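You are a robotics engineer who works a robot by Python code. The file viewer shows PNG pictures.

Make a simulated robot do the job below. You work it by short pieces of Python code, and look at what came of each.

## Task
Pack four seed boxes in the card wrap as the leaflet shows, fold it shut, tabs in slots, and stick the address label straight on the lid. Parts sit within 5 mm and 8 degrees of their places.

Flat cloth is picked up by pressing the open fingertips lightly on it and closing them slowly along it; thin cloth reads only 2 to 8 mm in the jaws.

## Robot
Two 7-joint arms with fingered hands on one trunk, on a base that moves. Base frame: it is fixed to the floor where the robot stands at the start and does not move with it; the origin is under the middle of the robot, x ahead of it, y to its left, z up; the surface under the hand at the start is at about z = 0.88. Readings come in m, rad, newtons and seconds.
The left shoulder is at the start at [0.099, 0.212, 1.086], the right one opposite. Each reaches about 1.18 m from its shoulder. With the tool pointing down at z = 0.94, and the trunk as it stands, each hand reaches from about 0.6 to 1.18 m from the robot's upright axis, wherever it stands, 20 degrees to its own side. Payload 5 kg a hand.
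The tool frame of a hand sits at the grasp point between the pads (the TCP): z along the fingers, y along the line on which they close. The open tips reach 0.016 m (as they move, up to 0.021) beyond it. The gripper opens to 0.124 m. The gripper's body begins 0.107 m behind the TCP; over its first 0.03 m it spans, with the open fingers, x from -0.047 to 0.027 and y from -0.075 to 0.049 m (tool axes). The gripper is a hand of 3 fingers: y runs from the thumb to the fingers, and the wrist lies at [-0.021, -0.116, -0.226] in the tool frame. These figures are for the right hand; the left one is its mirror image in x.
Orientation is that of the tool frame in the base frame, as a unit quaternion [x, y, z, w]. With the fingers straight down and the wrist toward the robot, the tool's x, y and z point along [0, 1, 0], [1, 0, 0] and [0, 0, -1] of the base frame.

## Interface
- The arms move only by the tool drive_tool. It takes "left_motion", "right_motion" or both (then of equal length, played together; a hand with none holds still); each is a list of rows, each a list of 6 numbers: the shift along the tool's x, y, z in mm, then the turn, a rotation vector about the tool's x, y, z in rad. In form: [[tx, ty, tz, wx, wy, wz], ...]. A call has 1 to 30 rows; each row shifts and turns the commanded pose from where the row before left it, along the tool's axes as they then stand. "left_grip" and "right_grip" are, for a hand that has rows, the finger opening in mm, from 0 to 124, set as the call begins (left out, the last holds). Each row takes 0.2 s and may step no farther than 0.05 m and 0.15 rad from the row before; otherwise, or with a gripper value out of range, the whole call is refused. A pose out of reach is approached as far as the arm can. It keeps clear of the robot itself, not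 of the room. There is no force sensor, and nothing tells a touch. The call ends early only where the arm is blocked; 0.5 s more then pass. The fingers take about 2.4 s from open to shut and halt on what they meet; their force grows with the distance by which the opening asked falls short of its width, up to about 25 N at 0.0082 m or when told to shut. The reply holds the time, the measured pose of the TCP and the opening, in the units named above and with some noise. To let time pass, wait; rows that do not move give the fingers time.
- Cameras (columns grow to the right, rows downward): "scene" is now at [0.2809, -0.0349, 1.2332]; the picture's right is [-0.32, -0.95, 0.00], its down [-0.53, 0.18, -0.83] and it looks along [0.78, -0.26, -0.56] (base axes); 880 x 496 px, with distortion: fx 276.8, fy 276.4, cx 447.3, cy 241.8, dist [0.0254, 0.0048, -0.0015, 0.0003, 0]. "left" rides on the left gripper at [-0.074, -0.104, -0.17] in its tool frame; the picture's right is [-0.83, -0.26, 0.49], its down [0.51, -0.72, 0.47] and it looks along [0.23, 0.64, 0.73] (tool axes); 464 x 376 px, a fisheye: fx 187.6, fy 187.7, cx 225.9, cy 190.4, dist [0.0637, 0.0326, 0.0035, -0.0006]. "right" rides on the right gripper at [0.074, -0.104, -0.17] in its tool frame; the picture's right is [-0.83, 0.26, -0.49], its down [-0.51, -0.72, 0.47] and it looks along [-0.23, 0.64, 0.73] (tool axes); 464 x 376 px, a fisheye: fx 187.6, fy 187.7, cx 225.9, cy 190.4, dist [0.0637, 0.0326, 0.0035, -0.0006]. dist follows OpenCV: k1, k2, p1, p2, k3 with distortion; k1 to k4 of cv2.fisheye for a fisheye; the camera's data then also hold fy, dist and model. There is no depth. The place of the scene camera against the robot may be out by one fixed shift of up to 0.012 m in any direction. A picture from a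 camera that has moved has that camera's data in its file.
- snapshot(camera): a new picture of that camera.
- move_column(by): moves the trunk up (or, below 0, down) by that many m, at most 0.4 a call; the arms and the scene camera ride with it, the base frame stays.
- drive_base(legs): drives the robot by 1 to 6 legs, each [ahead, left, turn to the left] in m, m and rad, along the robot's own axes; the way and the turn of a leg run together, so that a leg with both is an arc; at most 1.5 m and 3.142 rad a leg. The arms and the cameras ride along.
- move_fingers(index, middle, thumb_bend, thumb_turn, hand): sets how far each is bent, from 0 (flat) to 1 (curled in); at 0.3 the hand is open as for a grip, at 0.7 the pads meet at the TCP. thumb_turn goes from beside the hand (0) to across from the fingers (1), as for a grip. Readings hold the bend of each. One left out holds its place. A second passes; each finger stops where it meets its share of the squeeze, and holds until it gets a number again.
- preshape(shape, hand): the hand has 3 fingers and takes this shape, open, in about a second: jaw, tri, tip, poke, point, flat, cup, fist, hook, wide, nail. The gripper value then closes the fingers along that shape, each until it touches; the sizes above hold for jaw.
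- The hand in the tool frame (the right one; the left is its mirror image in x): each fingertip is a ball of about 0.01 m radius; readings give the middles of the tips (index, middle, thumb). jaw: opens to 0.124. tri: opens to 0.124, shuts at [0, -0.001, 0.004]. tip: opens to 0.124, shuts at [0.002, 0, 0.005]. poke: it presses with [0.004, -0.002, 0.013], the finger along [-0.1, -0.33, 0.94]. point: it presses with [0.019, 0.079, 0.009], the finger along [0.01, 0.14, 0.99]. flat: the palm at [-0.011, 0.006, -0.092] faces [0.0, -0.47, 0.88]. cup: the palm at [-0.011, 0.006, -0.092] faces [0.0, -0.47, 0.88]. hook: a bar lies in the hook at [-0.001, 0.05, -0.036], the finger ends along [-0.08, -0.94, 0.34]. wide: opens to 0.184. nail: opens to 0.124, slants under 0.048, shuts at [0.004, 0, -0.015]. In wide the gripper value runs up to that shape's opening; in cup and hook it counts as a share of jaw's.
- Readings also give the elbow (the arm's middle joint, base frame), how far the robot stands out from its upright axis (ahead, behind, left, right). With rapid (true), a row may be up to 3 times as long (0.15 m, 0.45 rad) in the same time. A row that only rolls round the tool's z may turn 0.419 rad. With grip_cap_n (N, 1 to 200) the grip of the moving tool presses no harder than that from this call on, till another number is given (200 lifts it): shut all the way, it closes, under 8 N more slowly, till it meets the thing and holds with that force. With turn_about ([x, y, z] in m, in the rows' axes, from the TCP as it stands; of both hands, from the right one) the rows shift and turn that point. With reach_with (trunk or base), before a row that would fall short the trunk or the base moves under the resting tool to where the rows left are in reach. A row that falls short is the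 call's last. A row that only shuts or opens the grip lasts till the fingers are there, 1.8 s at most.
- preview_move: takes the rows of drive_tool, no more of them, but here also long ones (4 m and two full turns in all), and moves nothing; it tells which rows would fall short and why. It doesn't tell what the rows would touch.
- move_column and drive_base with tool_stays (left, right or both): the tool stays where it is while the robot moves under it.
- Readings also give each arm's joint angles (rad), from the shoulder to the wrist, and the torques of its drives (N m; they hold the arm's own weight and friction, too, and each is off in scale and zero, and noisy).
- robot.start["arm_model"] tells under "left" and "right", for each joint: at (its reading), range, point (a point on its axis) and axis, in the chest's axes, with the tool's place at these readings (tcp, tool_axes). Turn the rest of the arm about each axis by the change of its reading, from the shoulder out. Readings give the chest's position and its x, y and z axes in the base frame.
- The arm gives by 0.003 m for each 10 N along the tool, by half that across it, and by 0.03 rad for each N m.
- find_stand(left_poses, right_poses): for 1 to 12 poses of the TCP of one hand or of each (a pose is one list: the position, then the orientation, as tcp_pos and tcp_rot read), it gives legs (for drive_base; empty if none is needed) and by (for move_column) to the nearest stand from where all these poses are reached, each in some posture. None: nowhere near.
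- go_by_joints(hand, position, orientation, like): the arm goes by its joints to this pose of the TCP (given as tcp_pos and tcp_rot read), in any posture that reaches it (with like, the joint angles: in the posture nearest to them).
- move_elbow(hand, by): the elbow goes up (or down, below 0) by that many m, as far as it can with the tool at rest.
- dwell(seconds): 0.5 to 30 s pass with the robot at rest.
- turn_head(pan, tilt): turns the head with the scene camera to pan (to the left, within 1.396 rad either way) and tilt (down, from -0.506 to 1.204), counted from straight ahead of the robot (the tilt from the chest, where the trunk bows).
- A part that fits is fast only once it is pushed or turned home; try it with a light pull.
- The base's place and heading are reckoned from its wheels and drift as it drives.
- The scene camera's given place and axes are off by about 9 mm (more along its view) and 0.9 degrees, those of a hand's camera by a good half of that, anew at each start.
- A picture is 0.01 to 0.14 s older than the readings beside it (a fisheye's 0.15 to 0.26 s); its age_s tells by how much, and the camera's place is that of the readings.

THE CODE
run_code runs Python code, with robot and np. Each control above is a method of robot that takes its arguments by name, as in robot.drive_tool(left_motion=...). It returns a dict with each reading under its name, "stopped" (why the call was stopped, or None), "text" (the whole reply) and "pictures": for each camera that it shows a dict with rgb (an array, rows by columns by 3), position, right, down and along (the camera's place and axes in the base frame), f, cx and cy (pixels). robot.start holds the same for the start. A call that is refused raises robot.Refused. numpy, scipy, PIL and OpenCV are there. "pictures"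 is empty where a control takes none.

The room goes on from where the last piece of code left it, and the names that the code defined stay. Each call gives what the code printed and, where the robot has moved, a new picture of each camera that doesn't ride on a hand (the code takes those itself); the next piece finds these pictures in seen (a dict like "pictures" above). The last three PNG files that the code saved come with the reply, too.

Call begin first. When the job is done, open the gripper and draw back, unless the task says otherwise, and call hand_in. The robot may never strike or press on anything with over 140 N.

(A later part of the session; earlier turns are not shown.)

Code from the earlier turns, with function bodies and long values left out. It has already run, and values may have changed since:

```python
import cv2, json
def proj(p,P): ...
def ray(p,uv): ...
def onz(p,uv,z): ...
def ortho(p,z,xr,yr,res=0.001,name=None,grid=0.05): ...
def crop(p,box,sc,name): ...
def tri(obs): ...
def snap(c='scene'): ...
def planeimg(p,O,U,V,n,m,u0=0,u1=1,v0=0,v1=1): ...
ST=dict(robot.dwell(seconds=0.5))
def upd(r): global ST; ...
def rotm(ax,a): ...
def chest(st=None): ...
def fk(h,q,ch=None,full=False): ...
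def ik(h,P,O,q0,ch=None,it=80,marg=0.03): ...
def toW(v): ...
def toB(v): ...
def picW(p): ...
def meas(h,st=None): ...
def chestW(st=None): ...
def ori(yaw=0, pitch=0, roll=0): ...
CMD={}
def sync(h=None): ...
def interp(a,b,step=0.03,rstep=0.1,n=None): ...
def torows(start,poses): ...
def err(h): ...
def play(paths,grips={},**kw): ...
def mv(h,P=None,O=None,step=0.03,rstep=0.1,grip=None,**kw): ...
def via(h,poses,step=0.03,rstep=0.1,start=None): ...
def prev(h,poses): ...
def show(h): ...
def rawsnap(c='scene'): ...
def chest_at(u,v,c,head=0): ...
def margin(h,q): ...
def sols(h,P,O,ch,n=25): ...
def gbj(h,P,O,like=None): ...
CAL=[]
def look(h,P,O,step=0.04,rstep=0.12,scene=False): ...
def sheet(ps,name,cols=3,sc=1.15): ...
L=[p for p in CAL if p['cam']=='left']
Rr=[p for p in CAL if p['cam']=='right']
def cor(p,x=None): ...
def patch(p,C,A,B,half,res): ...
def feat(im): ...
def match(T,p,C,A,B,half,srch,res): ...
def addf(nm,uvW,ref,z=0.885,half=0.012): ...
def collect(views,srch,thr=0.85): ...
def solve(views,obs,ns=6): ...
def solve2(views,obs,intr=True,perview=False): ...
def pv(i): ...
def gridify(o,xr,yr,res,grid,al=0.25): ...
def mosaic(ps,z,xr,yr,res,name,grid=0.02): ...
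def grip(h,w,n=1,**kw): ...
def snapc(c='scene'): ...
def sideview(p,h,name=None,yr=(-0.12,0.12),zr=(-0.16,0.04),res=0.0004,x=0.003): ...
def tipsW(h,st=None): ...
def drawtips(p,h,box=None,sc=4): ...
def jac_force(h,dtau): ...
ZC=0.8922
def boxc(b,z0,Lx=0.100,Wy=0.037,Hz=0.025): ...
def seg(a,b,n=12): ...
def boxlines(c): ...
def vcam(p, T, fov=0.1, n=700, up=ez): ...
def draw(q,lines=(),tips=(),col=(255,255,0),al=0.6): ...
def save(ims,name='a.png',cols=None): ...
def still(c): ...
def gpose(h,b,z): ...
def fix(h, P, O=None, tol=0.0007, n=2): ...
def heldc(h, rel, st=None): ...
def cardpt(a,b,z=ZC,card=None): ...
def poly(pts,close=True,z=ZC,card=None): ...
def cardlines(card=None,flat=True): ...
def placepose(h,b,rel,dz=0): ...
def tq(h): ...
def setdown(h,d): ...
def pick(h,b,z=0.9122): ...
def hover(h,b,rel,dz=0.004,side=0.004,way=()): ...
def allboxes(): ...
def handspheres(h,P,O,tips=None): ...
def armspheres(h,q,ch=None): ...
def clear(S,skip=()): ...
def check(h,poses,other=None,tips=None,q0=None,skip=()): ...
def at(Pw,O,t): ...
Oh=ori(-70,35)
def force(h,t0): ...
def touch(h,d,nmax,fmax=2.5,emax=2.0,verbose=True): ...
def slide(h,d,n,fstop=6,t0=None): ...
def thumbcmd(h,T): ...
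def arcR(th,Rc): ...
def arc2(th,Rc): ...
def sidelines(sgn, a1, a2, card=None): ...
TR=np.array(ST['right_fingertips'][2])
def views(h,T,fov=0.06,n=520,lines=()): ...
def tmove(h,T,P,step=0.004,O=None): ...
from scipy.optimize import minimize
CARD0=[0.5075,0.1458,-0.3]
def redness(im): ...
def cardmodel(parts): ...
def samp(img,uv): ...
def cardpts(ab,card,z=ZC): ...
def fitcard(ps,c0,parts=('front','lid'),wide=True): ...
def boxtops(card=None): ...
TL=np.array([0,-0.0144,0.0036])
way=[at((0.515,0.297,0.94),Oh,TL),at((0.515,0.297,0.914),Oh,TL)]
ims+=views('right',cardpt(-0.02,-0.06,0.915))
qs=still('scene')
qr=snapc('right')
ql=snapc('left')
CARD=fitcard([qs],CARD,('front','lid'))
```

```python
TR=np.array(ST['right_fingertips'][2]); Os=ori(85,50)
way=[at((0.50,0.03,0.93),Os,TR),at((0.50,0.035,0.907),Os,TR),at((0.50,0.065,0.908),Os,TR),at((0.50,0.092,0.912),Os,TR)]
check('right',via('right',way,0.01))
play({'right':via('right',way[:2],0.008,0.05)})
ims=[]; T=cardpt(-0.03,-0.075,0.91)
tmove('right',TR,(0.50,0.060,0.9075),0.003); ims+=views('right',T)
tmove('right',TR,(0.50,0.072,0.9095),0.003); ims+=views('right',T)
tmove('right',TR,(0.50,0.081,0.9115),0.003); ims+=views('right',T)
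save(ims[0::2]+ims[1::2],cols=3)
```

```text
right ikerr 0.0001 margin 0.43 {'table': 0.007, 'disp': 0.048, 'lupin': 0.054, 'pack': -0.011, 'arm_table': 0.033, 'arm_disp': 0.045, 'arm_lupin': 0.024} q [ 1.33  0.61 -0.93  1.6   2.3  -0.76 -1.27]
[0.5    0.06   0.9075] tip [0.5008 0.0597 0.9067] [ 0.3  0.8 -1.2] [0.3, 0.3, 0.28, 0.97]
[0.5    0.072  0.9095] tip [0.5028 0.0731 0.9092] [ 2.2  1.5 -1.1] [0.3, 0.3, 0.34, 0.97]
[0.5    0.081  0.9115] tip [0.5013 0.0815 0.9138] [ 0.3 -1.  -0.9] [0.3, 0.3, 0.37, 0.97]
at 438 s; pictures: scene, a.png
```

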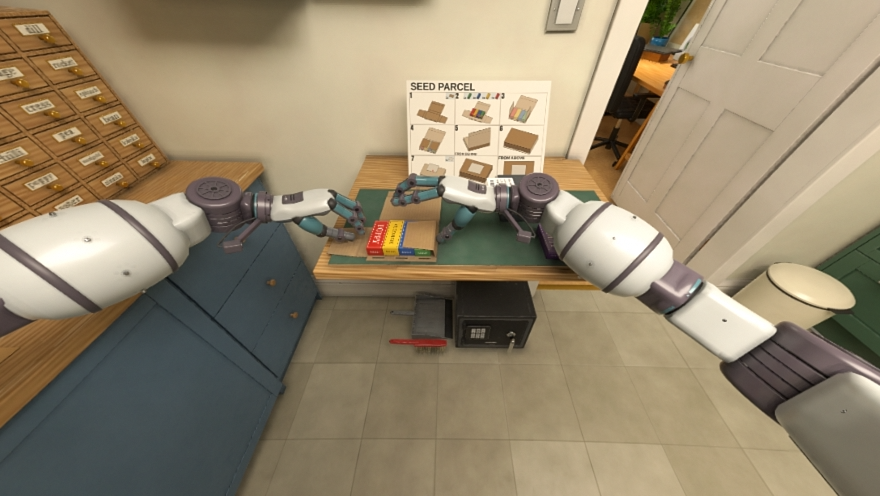

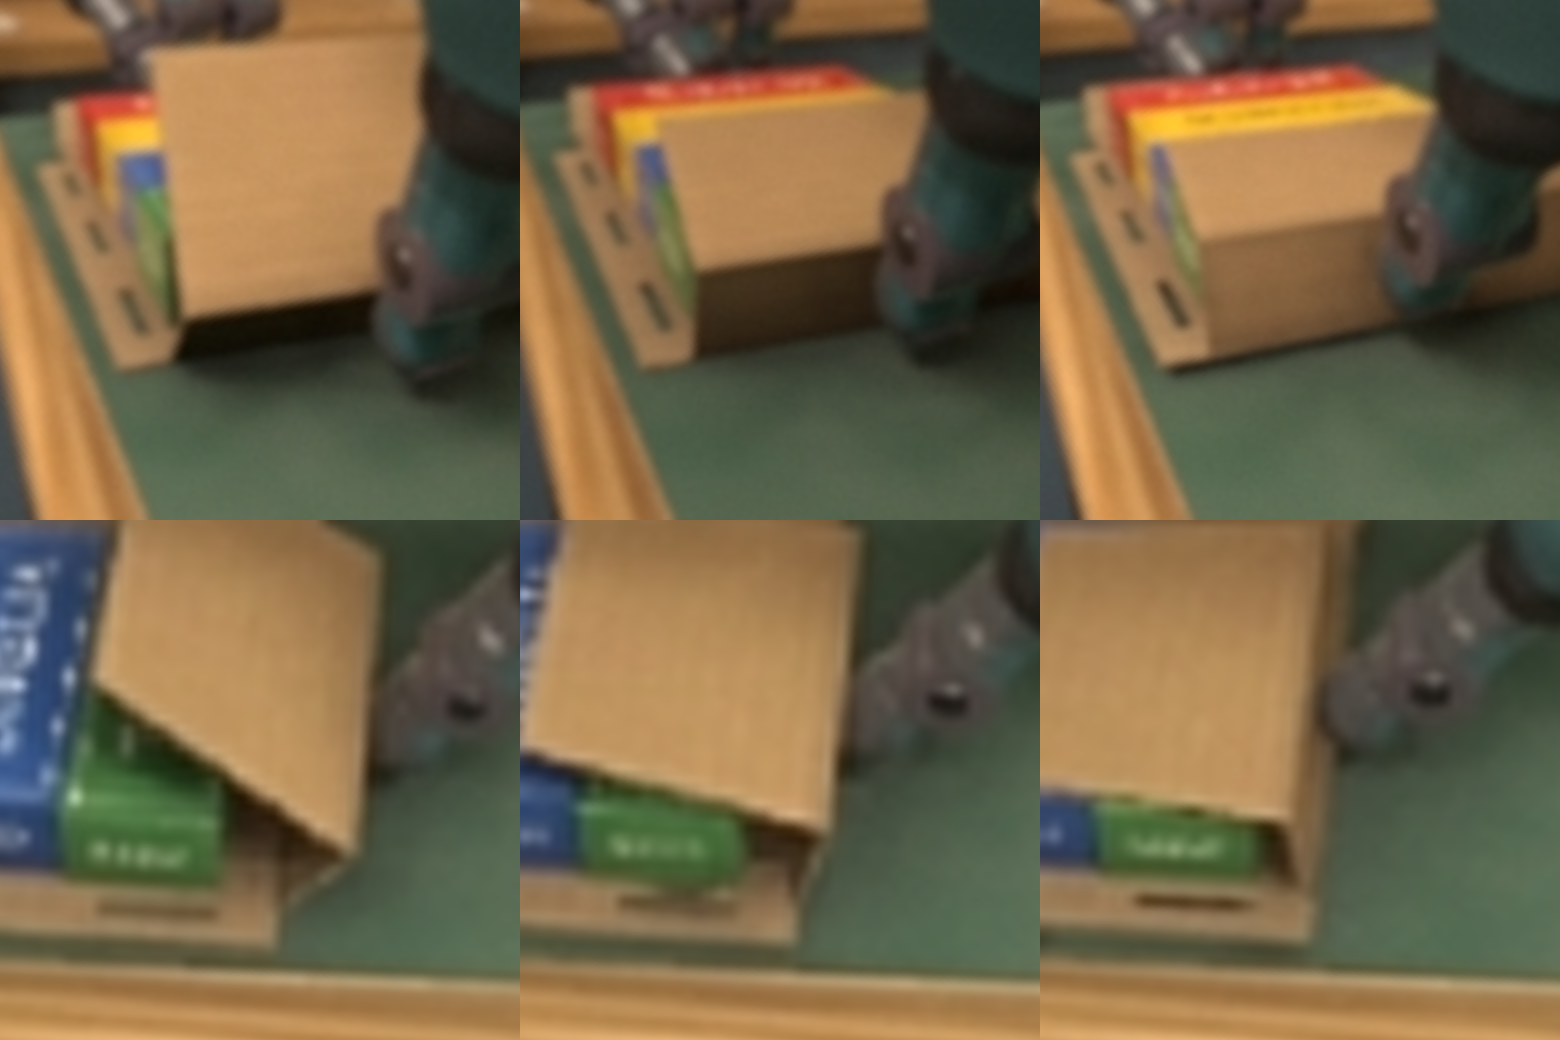

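```python
ims=[]
tmove('right',TR,(0.50,0.0845,0.9085),0.0015); upd(robot.dwell(seconds=2)); ims+=views('right',T,lines=sidelines(-1,105,180))
tmove('right',TR,(0.50,0.06,0.9095),0.004); ims+=views('right',T,lines=sidelines(-1,80,175))
tmove('right',TR,(0.50,0.02,0.93),0.01); upd(robot.dwell(seconds=3)); ims+=views('right',T,lines=sidelines(-1,80,175))
save(ims[0::2]+ims[1::2],cols=3)
qs=snapc(); ql=snapc('left'); CARD=fitcard([qs],CARD,('front','lid')); print(CARD)
save([draw(vcam(x,cardpt(0,0,0.91),0.13),cardlines(flat=False)+boxtops(),[]) for x in (qs,ql)],'b.png')
```

```text
[0.5    0.0845 0.9085] tip [0.5017 0.0837 0.9104] [ 1.7 -1.8 -1.7] [0.3, 0.3, 0.38, 0.98]
[0.5    0.06   0.9095] tip [0.5033 0.0608 0.9086] [ 2.4  0.8 -1.4] [0.3, 0.3, 0.3, 0.97]
[0.5  0.02 0.93] tip [0.502  0.022  0.9298] [ 1.1  2.  -0.7] [0.3, 0.3, 0.3, 0.97]
[0.5095, 0.1685, -1.8946]
at 451 s; pictures: scene, a.png, b.png
```

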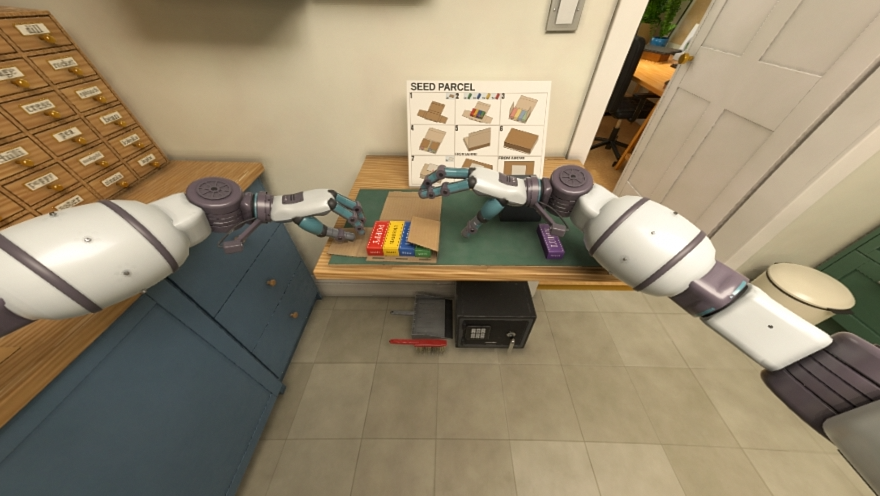

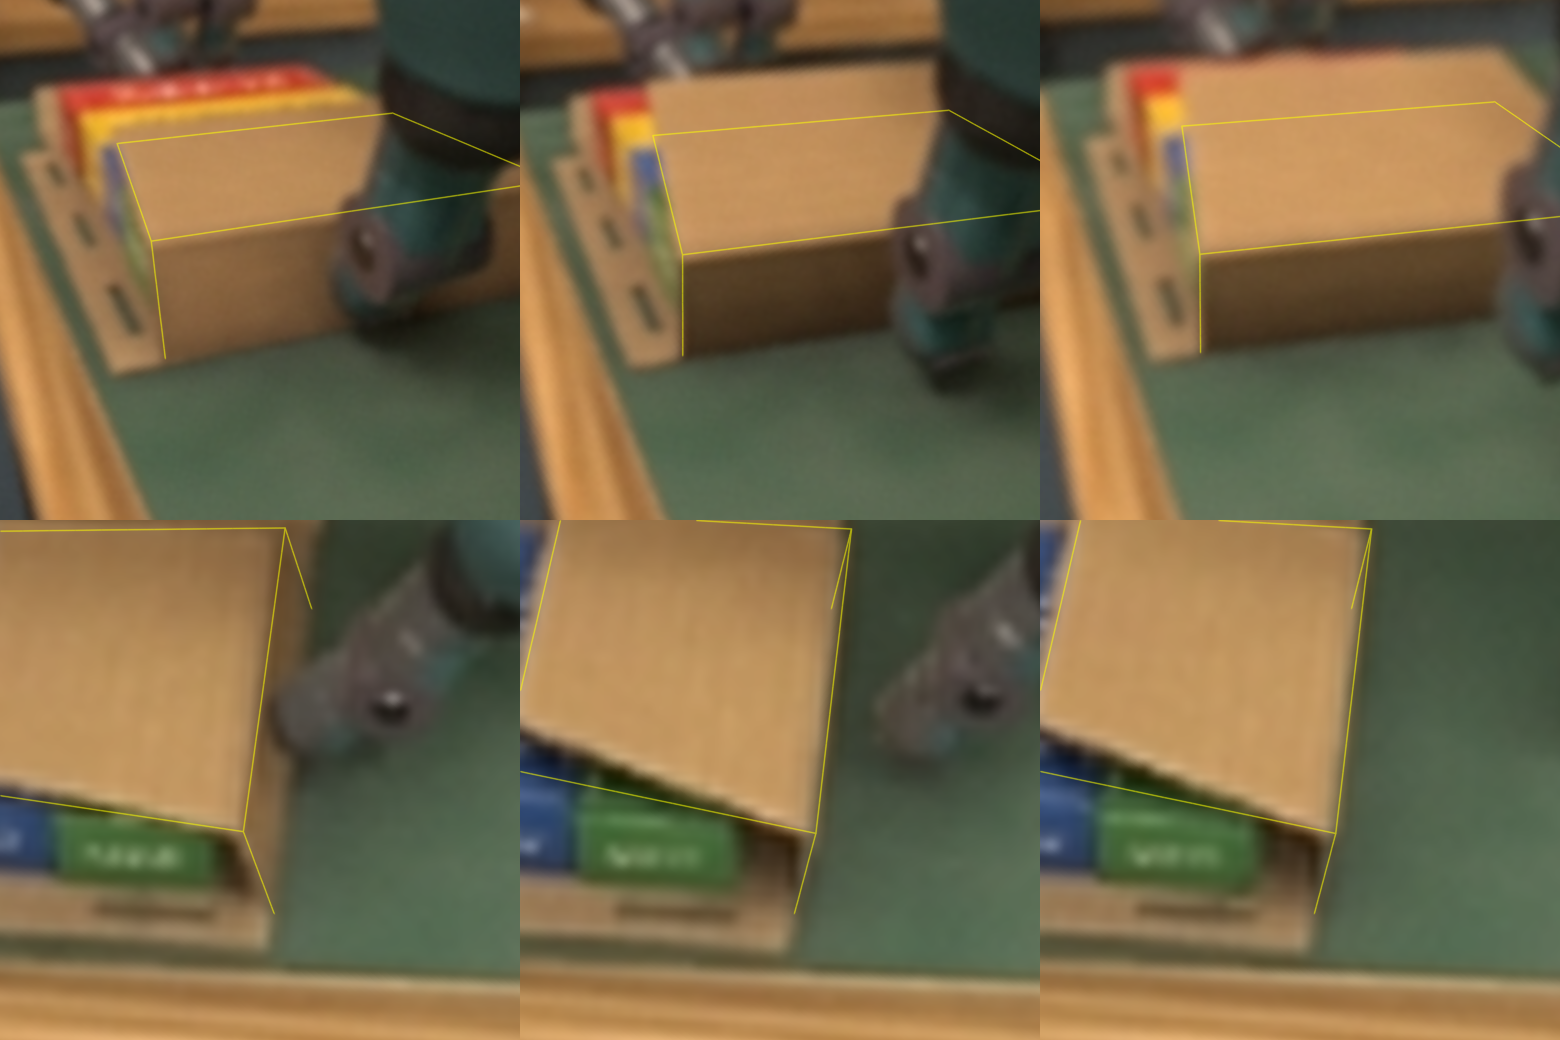

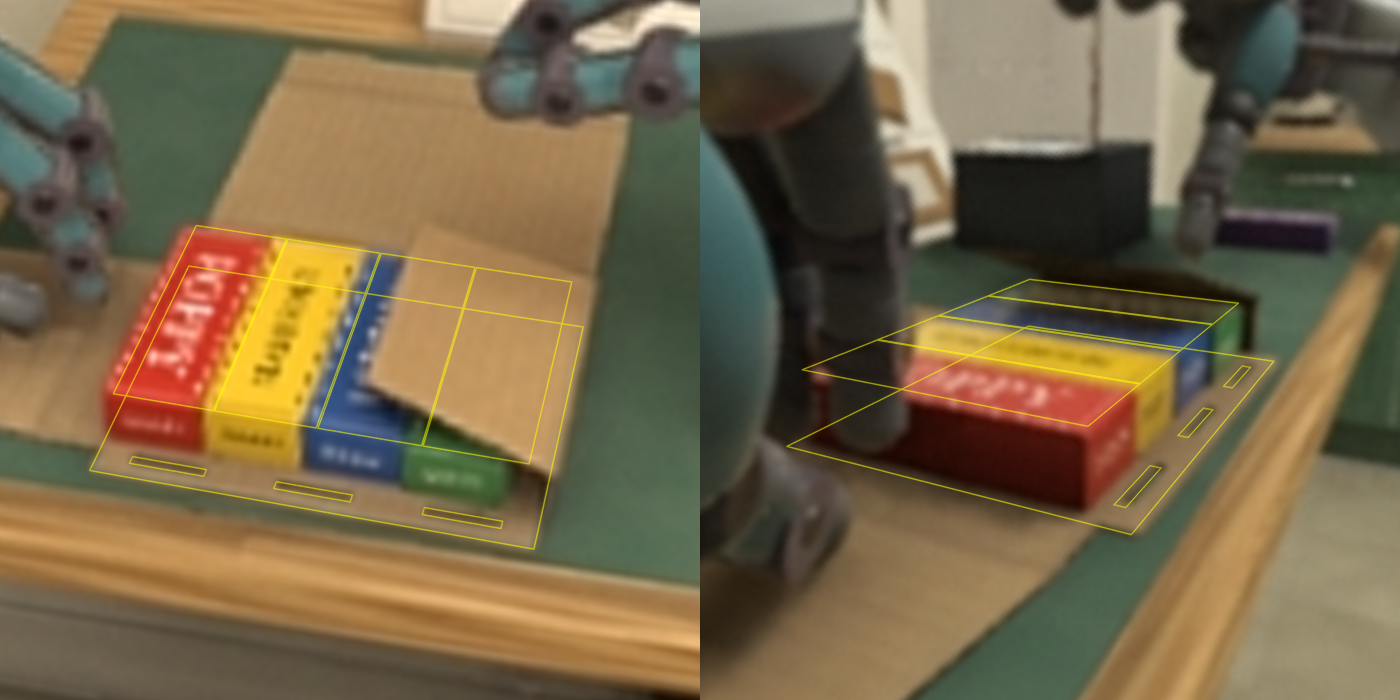

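```python
Ohr=ori(70,35)
play({'right':via('right',[((0.51,0.06,1.02),ori(75,40))],0.02)},{'right':10}); grip('right',None,n=4); print(ST['right_fingertips'])
way=[at((0.512,0.125,0.975),Ohr,TL),at((0.512,0.125,0.94),Ohr,TL)]
check('right',via('right',way))
play({'right':via('right',way[:1],0.02)+via('right',way[1:],0.008,start=way[0])})
touch('right',(0,0,-0.0015),10,fmax=5,emax=2.5)
mv('left',CMD['left'][0]+[0,0.002,0.02],step=0.008); mv('left',CMD['left'][0]+[0,0.05,0.07],step=0.025)
upd(robot.preshape(shape='nail',hand='left')); upd(robot.dwell(seconds=2)); grip('left',58); upd(robot.dwell(seconds=1)); print(ST['left_bend'],ST['left_fingertips'])
qs=snapc(); ql=snapc('left'); CARD=fitcard([qs],CARD,('front','lflap')); print(CARD, fitcard([ql],CARD,('front','lflap')))
ortho(qs,0.887,(0.4,0.62),(0.15,0.42),0.0003,'a.png',0.02);
TNl=np.array(ST['left_fingertips'][2]); Onl=ori(-88,28)
way=[at((0.515,0.372,0.95),Onl,TNl),at((0.515,0.372,0.905),Onl,TNl)]
check('left',via('left',way)); print(prev('left',way)[:100])
```

```text
[[0.0098, 0.0128, 0.0029], [-0.0156, 0.0135, 0.0047], [0.0011, -0.016, 0.0043]]
right ikerr 0.0000 margin 0.71 {'table': 0.038, 'pack': 0.01} q [ 1.62  0.74 -1.32  1.78  1.83 -0.39 -0.62]
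[0.5128 0.125  0.9347] e [ 0.2 -1.  -0.2] F [-0.4 -1.3  0.7] [0.67, 0.67, 0.67, 1.0]
[0.5141 0.1253 0.9329] e [ 1.5 -0.7 -0.5] F [-0.6 -0.6  0.2] [0.67, 0.67, 0.67, 1.0]
[0.5114 0.1257 0.933 ] e [-1.2 -0.9  0. ] F [ 0.1 -0.6  2.2] [0.67, 0.67, 0.68, 1.0]
[0.5125 0.1239 0.9344] e [-0.1 -1.5  1.6] F [-1.2 -2.5  3.1] [0.67, 0.67, 0.67, 1.0]
[0.5124 0.1258 0.9341] e [-0.2 -1.9  2.6] F [-0.9 -1.1  5.7] [0.67, 0.67, 0.67, 1.0]
[0.56, 0.93, 0.43, 1.0] [[-0.0024, 0.0373, -0.006], [0.0131, -0.0043, -0.0557], [-0.0013, -0.0403, -0.0086]]
[0.5095, 0.1688, -1.5919] [0.5077, 0.1658, -1.5944]
left ikerr 0.0000 margin 0.42 {'table': 0.009} q [ 1.51  0.97 -1.08  1.39  2.38 -1.21 -1.43]
every row is in reach
left fingertips at the last pose, as now bent (base frame): [[0.574, 0.165, 0.
at 468 s; pictures: scene, a.png
```

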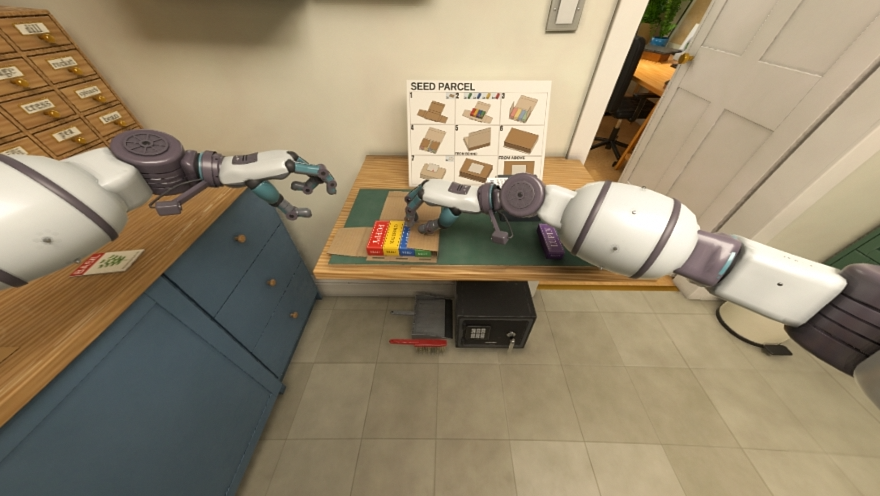

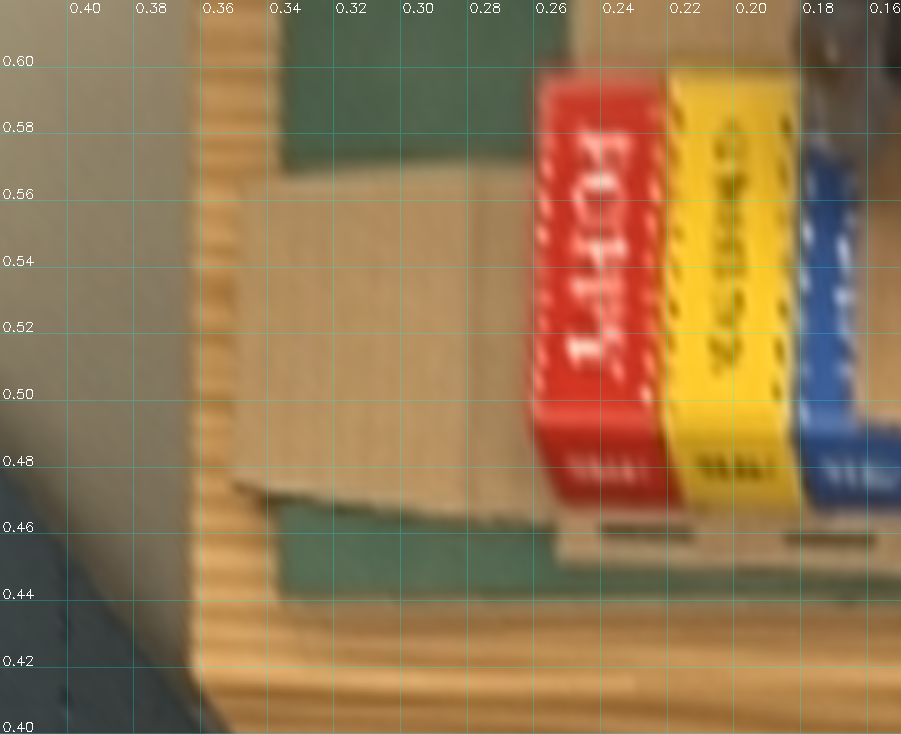

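```python
CARD=[0.509,0.168,-1.6]
Onl=ori(-88,36)
way=[at((0.514,0.363,0.95),Onl,TNl),at((0.514,0.363,0.906),Onl,TNl)]
check('left',via('left',way))
play({'left':via('left',way[:1],0.02,0.06)}); fix('left',way[0][0],n=1); mv('left',CMD['left'][0]+[0,0,-0.044],step=0.011)
touch('left',(0,0,-0.001),14,fmax=1.5,emax=1.2)
save(views('left',(0.51,0.345,0.895),0.05,700))
```

```text
left ikerr 0.0000 margin 0.36 {'table': 0.006, 'arm_counter': 0.045} q [ 1.44  0.95 -1.02  1.36  2.5  -1.23 -1.51]
[0.5148 0.3637 0.9048] e [ 0.3 -1.7 -0.8] F [ 0.  -0.6 -0. ] [0.56, 0.93, 0.43, 1.0]
[0.5139 0.3651 0.9038] e [-0.6 -0.3 -0.8] F [ 0.4 -0.7 -0.8] [0.56, 0.93, 0.43, 1.0]
[0.5155 0.3641 0.901 ] e [ 1.  -1.3 -2.6] F [ 0.1 -0.1 -0.2] [0.56, 0.93, 0.43, 1.0]
[0.5158 0.3641 0.9007] e [ 1.3 -1.3 -1.9] F [ 0.2 -0.5 -0.1] [0.56, 0.93, 0.43, 1.0]
[0.5155 0.3652 0.8999] e [ 1.  -0.2 -1.7] F [ 0.2 -0.5 -0.3] [0.56, 0.93, 0.43, 1.0]
[0.5156 0.3641 0.8986] e [ 1.1 -1.3 -2. ] F [ 0.5 -0.2 -0. ] [0.56, 0.93, 0.43, 1.0]
[0.5142 0.365  0.8977] e [-0.3 -0.4 -1.9] F [0.1 0.4 0.1] [0.56, 0.93, 0.43, 1.0]
[0.5165 0.3656 0.897 ] e [ 2.   0.2 -1.6] F [ 0.2 -0.3 -0.3] [0.56, 0.93, 0.43, 1.0]
[0.5141 0.3645 0.897 ] e [-0.4 -0.9 -0.6] F [ 0.1 -0.2 -0.1] [0.56, 0.93, 0.43, 1.0]
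[0.5147 0.3654 0.8947] e [ 0.2  0.  -1.9] F [ 0.3 -0.5 -0.2] [0.56, 0.93, 0.43, 1.0]
[0.5137 0.3643 0.8944] e [-0.8 -1.1 -1.2] F [ 0.1 -0.7 -0.1] [0.56, 0.93, 0.43, 1.0]
[0.5155 0.3658 0.8932] e [ 0.9  0.4 -1.4] F [ 0.3 -0.1 -0.5] [0.56, 0.93, 0.43, 1.0]
[0.5143 0.3648 0.892 ] e [-0.2 -0.5 -1.6] F [ 0.4 -0.4  0.1] [0.56, 0.93, 0.43, 1.0]
[0.5144 0.3641 0.8916] e [-0.1 -1.3 -1. ] F [ 0.2 -0.6 -0.3] [0.56, 0.93, 0.43, 1.0]
at 481 s; pictures: scene, a.png
```

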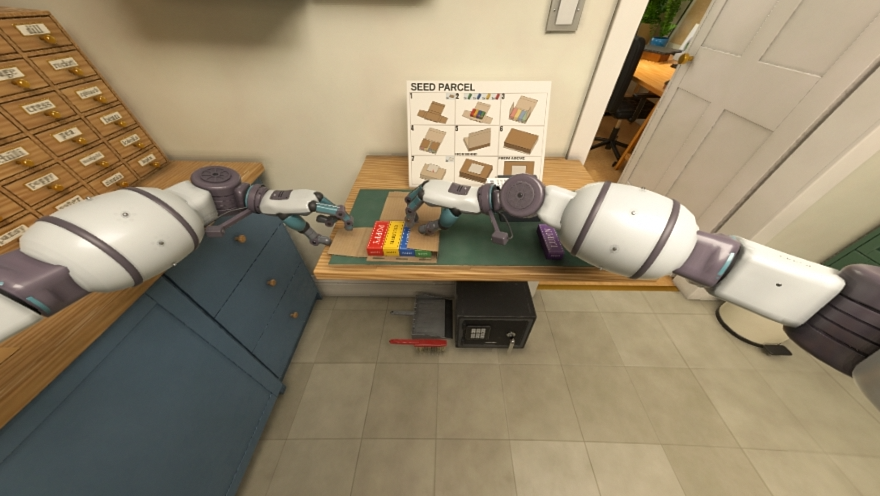

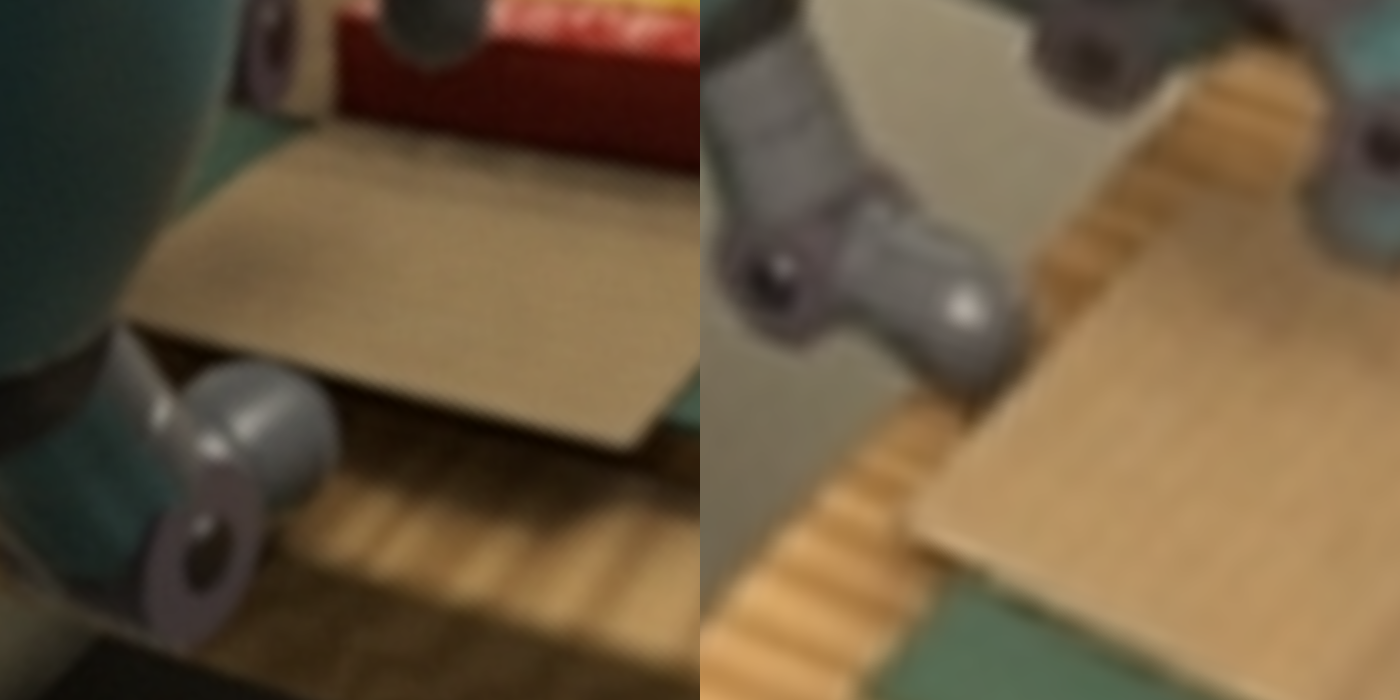

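```python
touch('left',(0,0,-0.001),8,fmax=1.2,emax=1.0)
save(views('left',(0.51,0.345,0.89),0.05,700))
```

```text
[0.5141 0.3643 0.8908] e [-0.1  1.1  0.3] F [1.  0.5 1.7] [0.56, 0.93, 0.43, 1.0]
[0.5146 0.3643 0.8907] e [0.1 1.2 1.2] F [0.2 0.1 3.1] [0.56, 0.93, 0.43, 1.0]
at 483 s; pictures: scene, a.png
```

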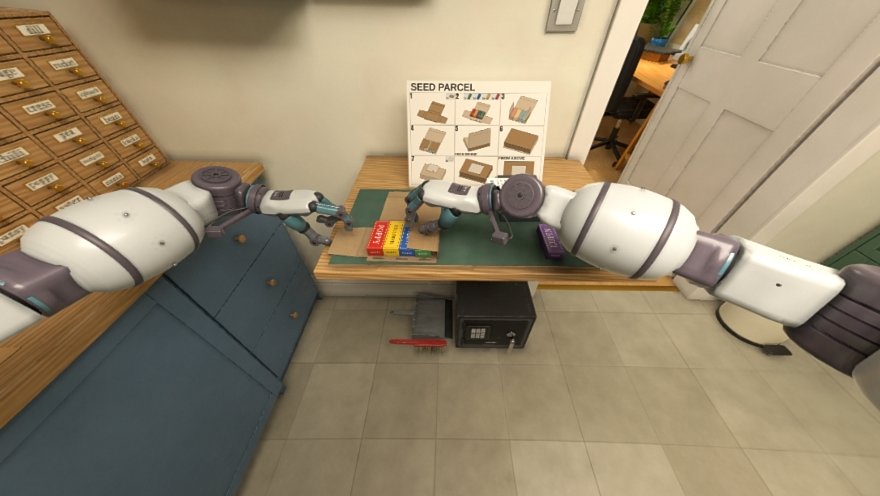

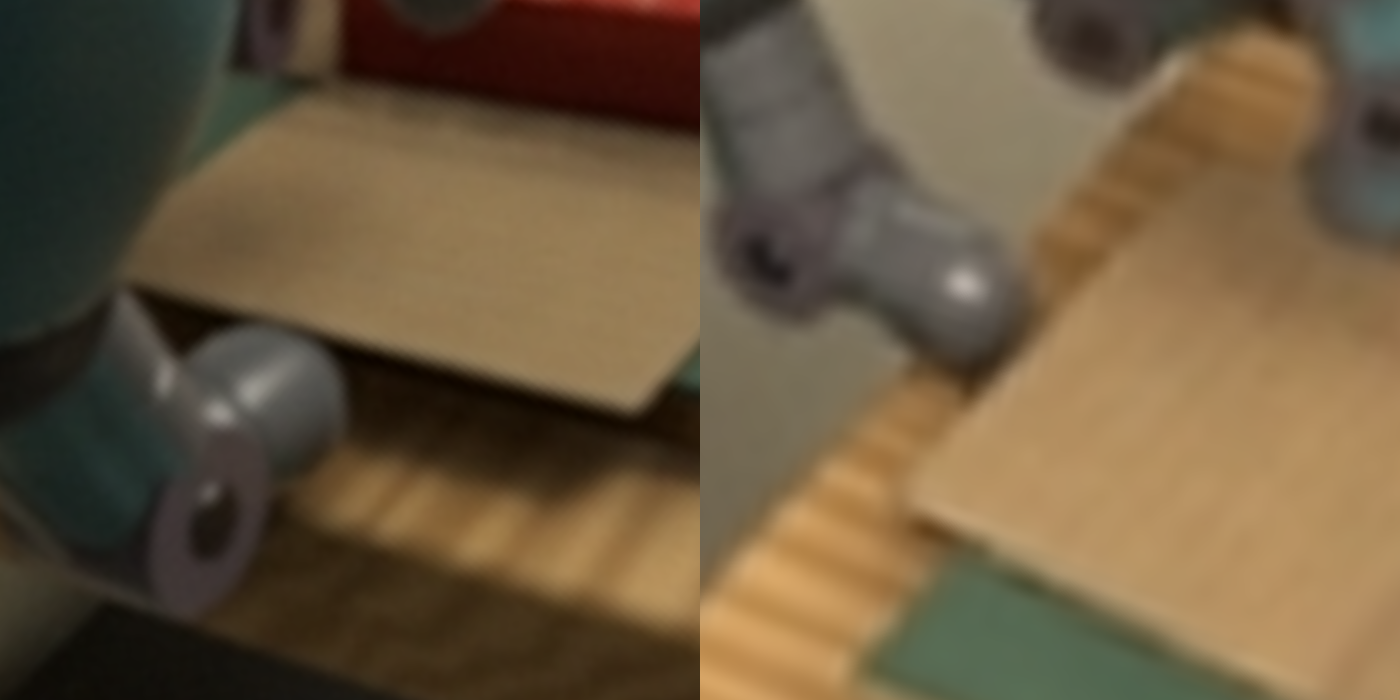

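```python
mv('left',CMD['left'][0]+[0,0,0.0022])
mv('left',CMD['left'][0]+[0,-0.002,0]); tL=tq('left')
for k in range(9):
    mv('left',CMD['left'][0]+[0,-0.0012,0]); f=force('left',tL); print(np.round(tipsW('left')[2],4),err('left')[0],np.round(f,1),ST['left_bend'])
    if f[1]>2.2: break
B0=thumbcmd('left',TNl); print(B0)
def arcL(th,dR=0):
    t=np.radians(th); return B0+np.array([0,(0.0985-dR)*np.cos(t)-0.0985,(0.0985-dR)*np.sin(t)])
for th in (4,8,13,19):
    tmove('left',TNl,arcL(th),0.004); print(np.round(force('left',tL),1))
save(views('left',(0.51,0.31,0.91),0.07,700,sidelines(1,19,19)))
```

```text
[0.5159 0.3637 0.8906] [-0.6  3.6 -0.5] [-0.6  0.4  0.2] [0.56, 0.93, 0.41, 1.0]
[0.5147 0.3612 0.8904] [-2.3  3.5 -1. ] [ 0.2  0.1 -0.6] [0.56, 0.93, 0.42, 1.0]
[0.5154 0.3588 0.8913] [-1.7  2.3 -0.1] [ 0.6  0.3 -1.7] [0.56, 0.93, 0.43, 1.0]
[0.5157 0.3563 0.8892] [-0.9  2.2 -2.1] [-0.   0.3 -2.3] [0.56, 0.93, 0.44, 1.0]
[0.5163 0.3575 0.8913] [-1.9  2.4 -0.3] [ 1.1  1.1 -0. ] [0.56, 0.93, 0.43, 1.0]
[0.5137 0.357  0.8908] [-2.9  3.2  0.2] [ 0.1  2.1 -0.1] [0.56, 0.93, 0.43, 1.0]
[0.5128 0.3556 0.8908] [-3.   4.1 -0.1] [ 0.9  3.8 -1.2] [0.56, 0.93, 0.43, 1.0]
[0.5169969  0.35227741 0.8914302 ]
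[0.517  0.352  0.8983] tip [0.5145 0.3553 0.898 ] [-1.2  4.   0.4] [0.56, 0.93, 0.43, 1.0]
[ 0.7  3.8 -2.2]
[0.517  0.3513 0.9051] tip [0.5159 0.3544 0.9037] [-1.4  4.  -1.2] [0.56, 0.93, 0.43, 1.0]
[ 0.3  3.4 -2.3]
[0.517  0.3498 0.9136] tip [0.515  0.3524 0.9114] [-2.   3.1 -1.1] [0.56, 0.93, 0.43, 1.0]
[ 0.   3.7 -2.1]
[0.517  0.3469 0.9235] tip [0.5153 0.3483 0.9224] [-2.2  2.2 -1.1] [0.56, 0.93, 0.43, 1.0]
[ 0.3  0.2 -3. ]
at 493 s; pictures: scene, a.png
```

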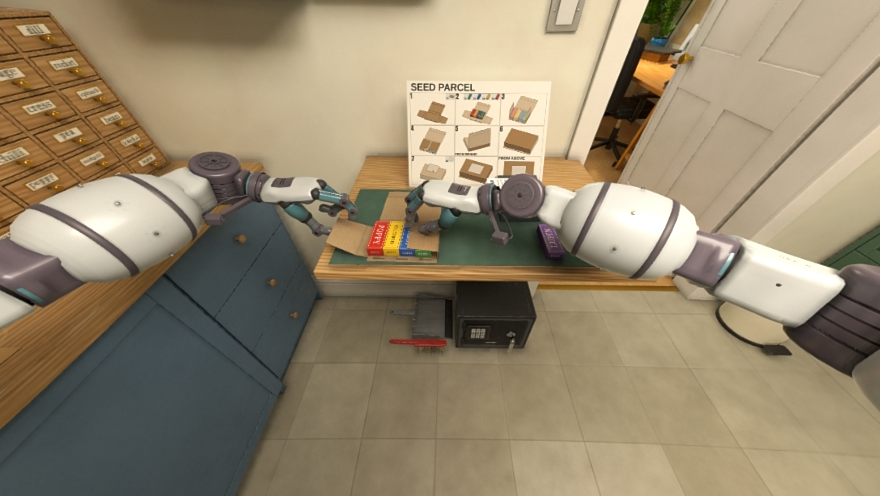

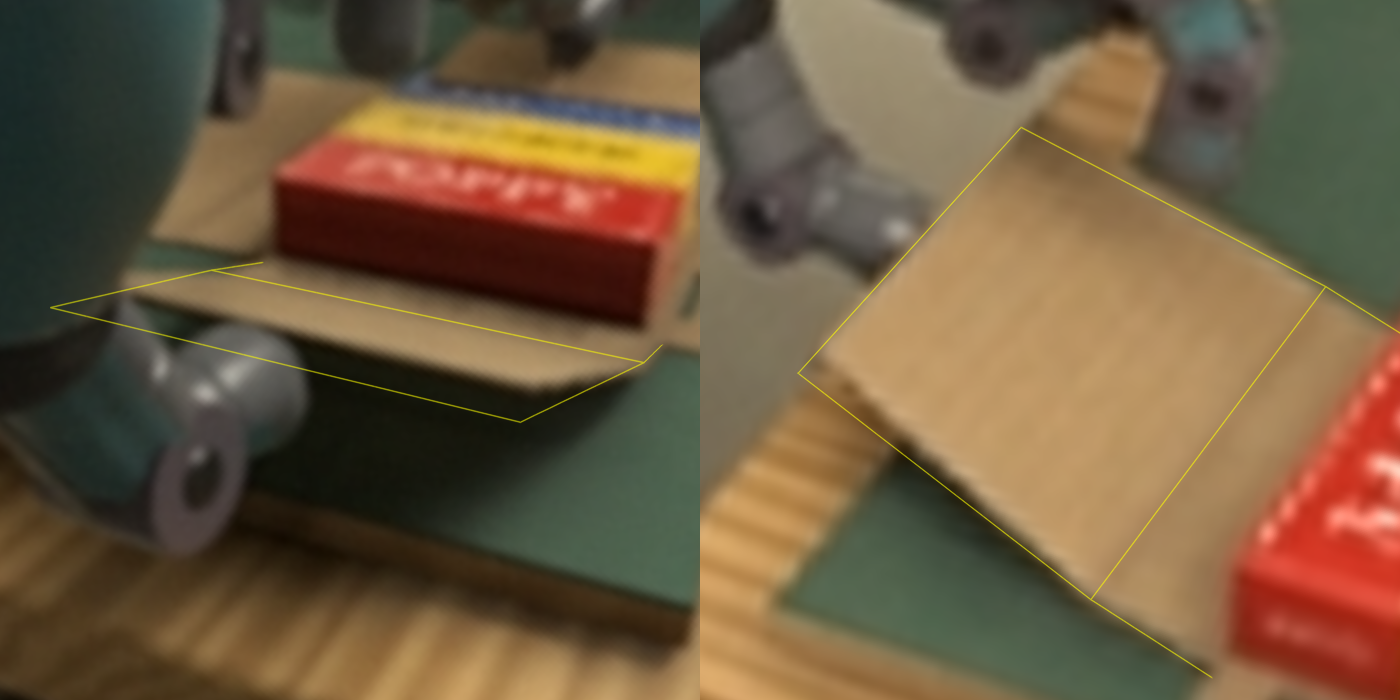

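```python
def polL(th,Rb): 
    t=np.radians(th); return np.array([0.516,0.2485-0.002+Rb*np.cos(t),0.892+Rb*np.sin(t)])
ims=[]; T=cardpt(0,0.11,0.93)
for th,Rb in [(20,0.097),(24,0.089),(32,0.085),(42,0.084)]: tmove('left',TNl,polL(th,Rb),0.005)
ims+=views('left',T,0.08,520,sidelines(1,45,55))
for th,Rb in [(52,0.083),(62,0.082)]: tmove('left',TNl,polL(th,Rb),0.005)
ims+=views('left',T,0.08,520,sidelines(1,62,75))
for th,Rb in [(72,0.081)]: tmove('left',TNl,polL(th,Rb),0.005)
ims+=views('left',T,0.08,520,sidelines(1,70,85))
save(ims[0::2]+ims[1::2],cols=3)
```

```text
[0.516  0.3377 0.9252] tip [0.5153 0.3387 0.9248] [-1.2  1.9 -0.4] [0.56, 0.93, 0.43, 1.0]
[0.516  0.3278 0.9282] tip [0.5154 0.3299 0.9261] [-1.1  2.9 -2.1] [0.56, 0.93, 0.43, 1.0]
[0.516  0.3186 0.937 ] tip [0.5143 0.3209 0.9371] [-2.2  3.1  0. ] [0.56, 0.93, 0.43, 1.0]
[0.516  0.3089 0.9482] tip [0.5136 0.3093 0.9477] [-2.9  1.1 -0.5] [0.56, 0.93, 0.43, 1.0]
[0.516  0.2976 0.9574] tip [0.5129 0.2992 0.9568] [-1.9  2.2 -0.9] [0.56, 0.93, 0.43, 1.0]
[0.516  0.285  0.9644] tip [0.5148 0.2881 0.9638] [-1.3  3.3 -0.6] [0.56, 0.93, 0.43, 1.0]
[0.516  0.2715 0.969 ] tip [0.5163 0.2738 0.9681] [-0.8  2.1 -1.2] [0.56, 0.93, 0.43, 1.0]
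at 501 s; pictures: scene, a.png
```

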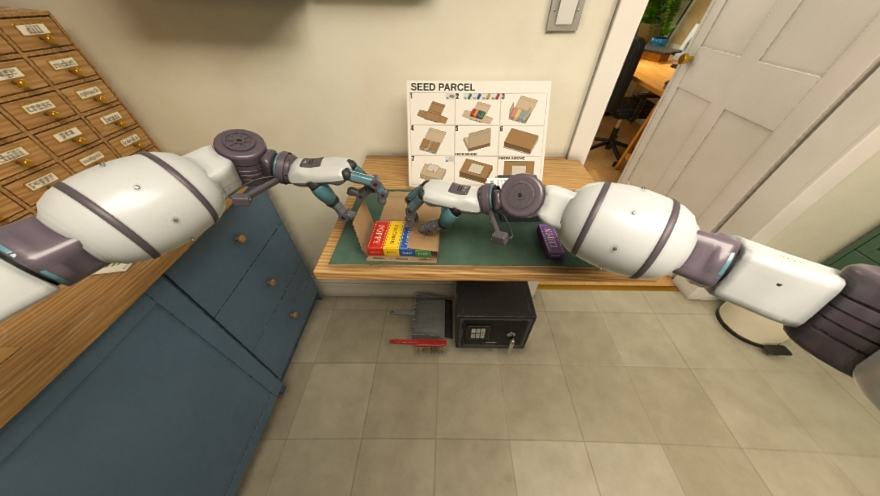

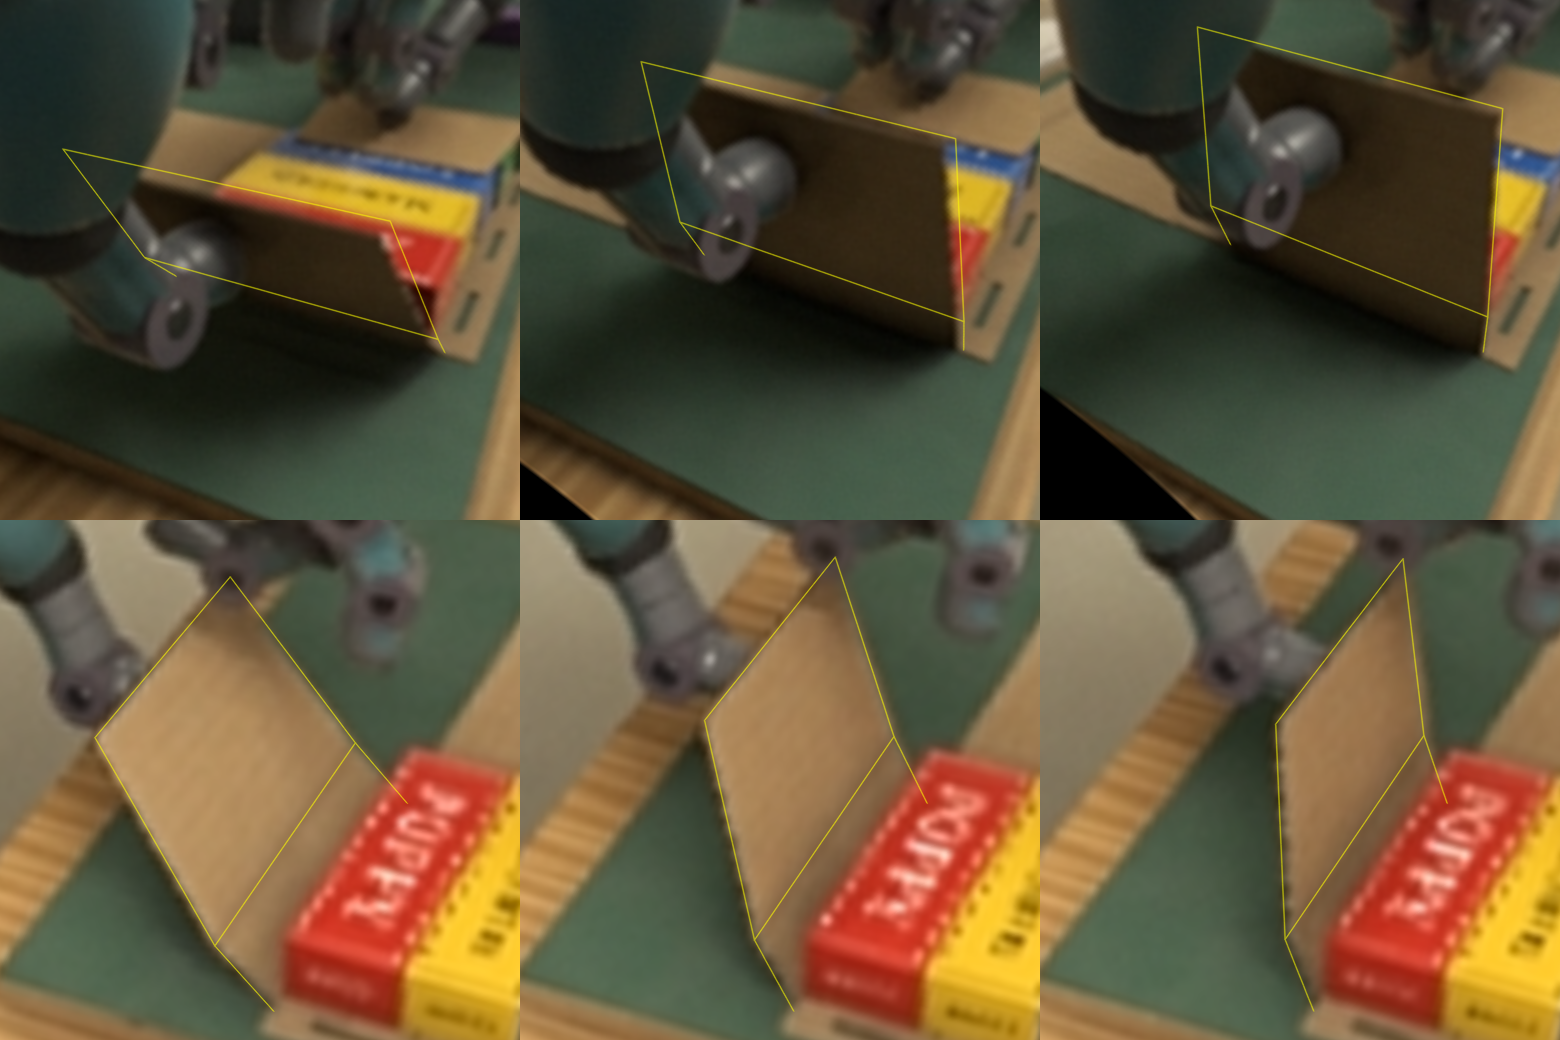

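```python
mv('right',CMD['right'][0]+[0,-0.003,0.03],step=0.008); 
Oy=ori(88,0)
way=[((0.53,0.08,1.02),ori(75,25)),((0.63,0.14,1.01),Oy),((0.635,0.165,0.97),Oy),((0.635,0.165,0.922),Oy)]
tipsj=[[0.008,0.055,0.005],[-0.016,0.055,0.005],[0,-0.055,0.004]]
check('right',via('right',way),tips=tipsj); print(prev('right',way)[:100])
Lfin=at((0.505,0.205,0.934),Onl,TNl)
check('right',[way[-1]],tips=tipsj,other=handspheres('left',*Lfin))
```

```text
right ikerr 0.0000 margin 0.67 {'table': 0.017, 'pack': 0.027, 'other': 0.027} q [ 1.9   0.27 -1.45  1.05  1.88 -1.11 -0.88]
every row is in reach
right fingertips at the last pose, as now bent (base frame): [[0.654, 0.018, 0
right ikerr 0.0001 margin 0.67 {'table': 0.017, 'pack': 0.056} q [ 1.9   0.27 -1.46  1.05  1.89 -1.11 -0.88]
at 502 s; pictures: scene
```

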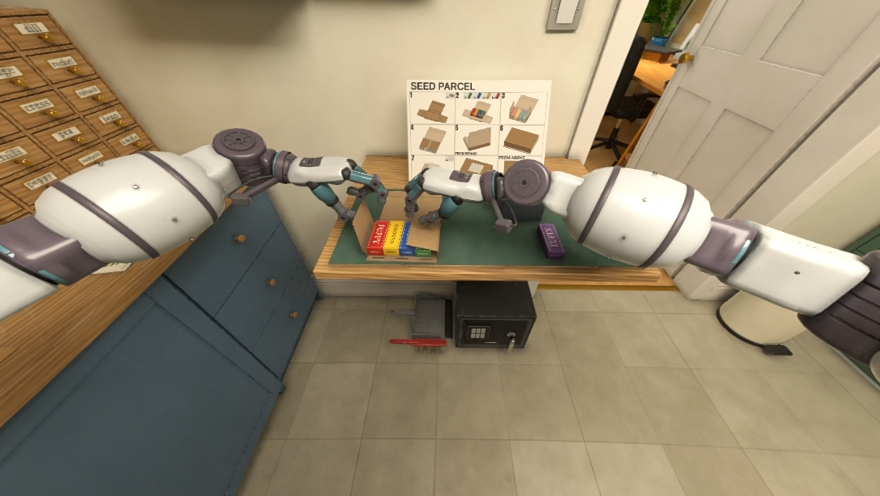

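```python
play({'right':via('right',way[:2],0.025,0.08)}); grip('right',90)
play({'right':via('right',way[2:],0.015)}); mv('right',CMD['right'][0]+[0,0,-0.004])
touch('right',(0,0,-0.0015),10,fmax=8,emax=2.8); print(np.round(tipsW('right'),4))
def pol2L(ph,a1,d=0.05,off=0.0125):
    t=np.radians(a1); f=np.radians(ph); hv=0.2485-0.002+0.027*np.cos(t); hz=0.892+0.027*np.sin(t)
    return np.array([0.514,hv+d*np.cos(f)+off*np.sin(f),hz+d*np.sin(f)-off*np.cos(f)])
print(pol2L(85,70,0.053),thumbcmd('left',TNl))
ims=[]; T=cardpt(0,0.07,0.925)
for ph,d,off in [(98,0.051,0.0125),(112,0.049,0.013),(126,0.047,0.0145)]: tmove('left',TNl,pol2L(ph,70,d,off),0.005)
ims+=views('left',T,0.08,520,sidelines(1,80,126))
for ph,d,off in [(140,0.046,0.016),(154,0.045,0.016)]: tmove('left',TNl,pol2L(ph,70,d,off),0.005)
ims+=views('left',T,0.08,520,sidelines(1,80,154))
save(ims[0::2]+ims[1::2],cols=2)
```

```text
[0.6354 0.1105 0.911 ] e [ 0.3 -0.8  0.4] F [ 0.3  0.4 -1.6] [0.41, 0.41, 0.42, 0.99]
[0.6348 0.1107 0.9105] e [-0.3 -0.6  1.4] F [ 0.1  0.2 -1.5] [0.41, 0.41, 0.42, 0.99]
[0.6343 0.1095 0.9072] e [-0.8 -1.8 -0.3] F [ 0.3  0.5 -1.5] [0.41, 0.41, 0.42, 0.99]
[0.6333 0.109  0.9071] e [-1.8 -2.3  1.1] F [-0.   0.4 -0.2] [0.41, 0.41, 0.42, 0.99]
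[0.6333 0.1093 0.9064] e [-1.8 -2.   2.1] F [0.5 0.6 2.1] [0.41, 0.41, 0.42, 0.99]
[0.6334 0.1086 0.9064] e [-1.9 -2.1  3.9] F [0.7 0.8 5.2] [0.41, 0.41, 0.42, 0.99]
[[0.628  0.2187 0.9062]
 [0.6523 0.2177 0.9058]
 [0.6334 0.1086 0.9064]]
[0.514      0.27280623 0.96908057] [0.516      0.27153038 0.96903558]
[0.514  0.261  0.9696] tip [0.5121 0.2633 0.9697] [-2.   3.5  0.1] [0.56, 0.93, 0.43, 1.0]
[0.514  0.2494 0.9677] tip [0.5117 0.2529 0.9669] [-1.2  4.  -0.9] [0.56, 0.93, 0.43, 1.0]
[0.514  0.2398 0.9639] tip [0.5129 0.2428 0.9635] [-0.8  3.2 -0.2] [0.56, 0.93, 0.43, 1.0]
[0.514  0.2308 0.9592] tip [0.5109 0.231  0.9582] [-2.5  1.  -0.7] [0.56, 0.93, 0.43, 1.0]
[0.514  0.2223 0.9515] tip [0.5106 0.2249 0.9506] [-2.7  3.3 -0.6] [0.56, 0.93, 0.43, 1.0]
at 519 s; pictures: scene, a.png
```

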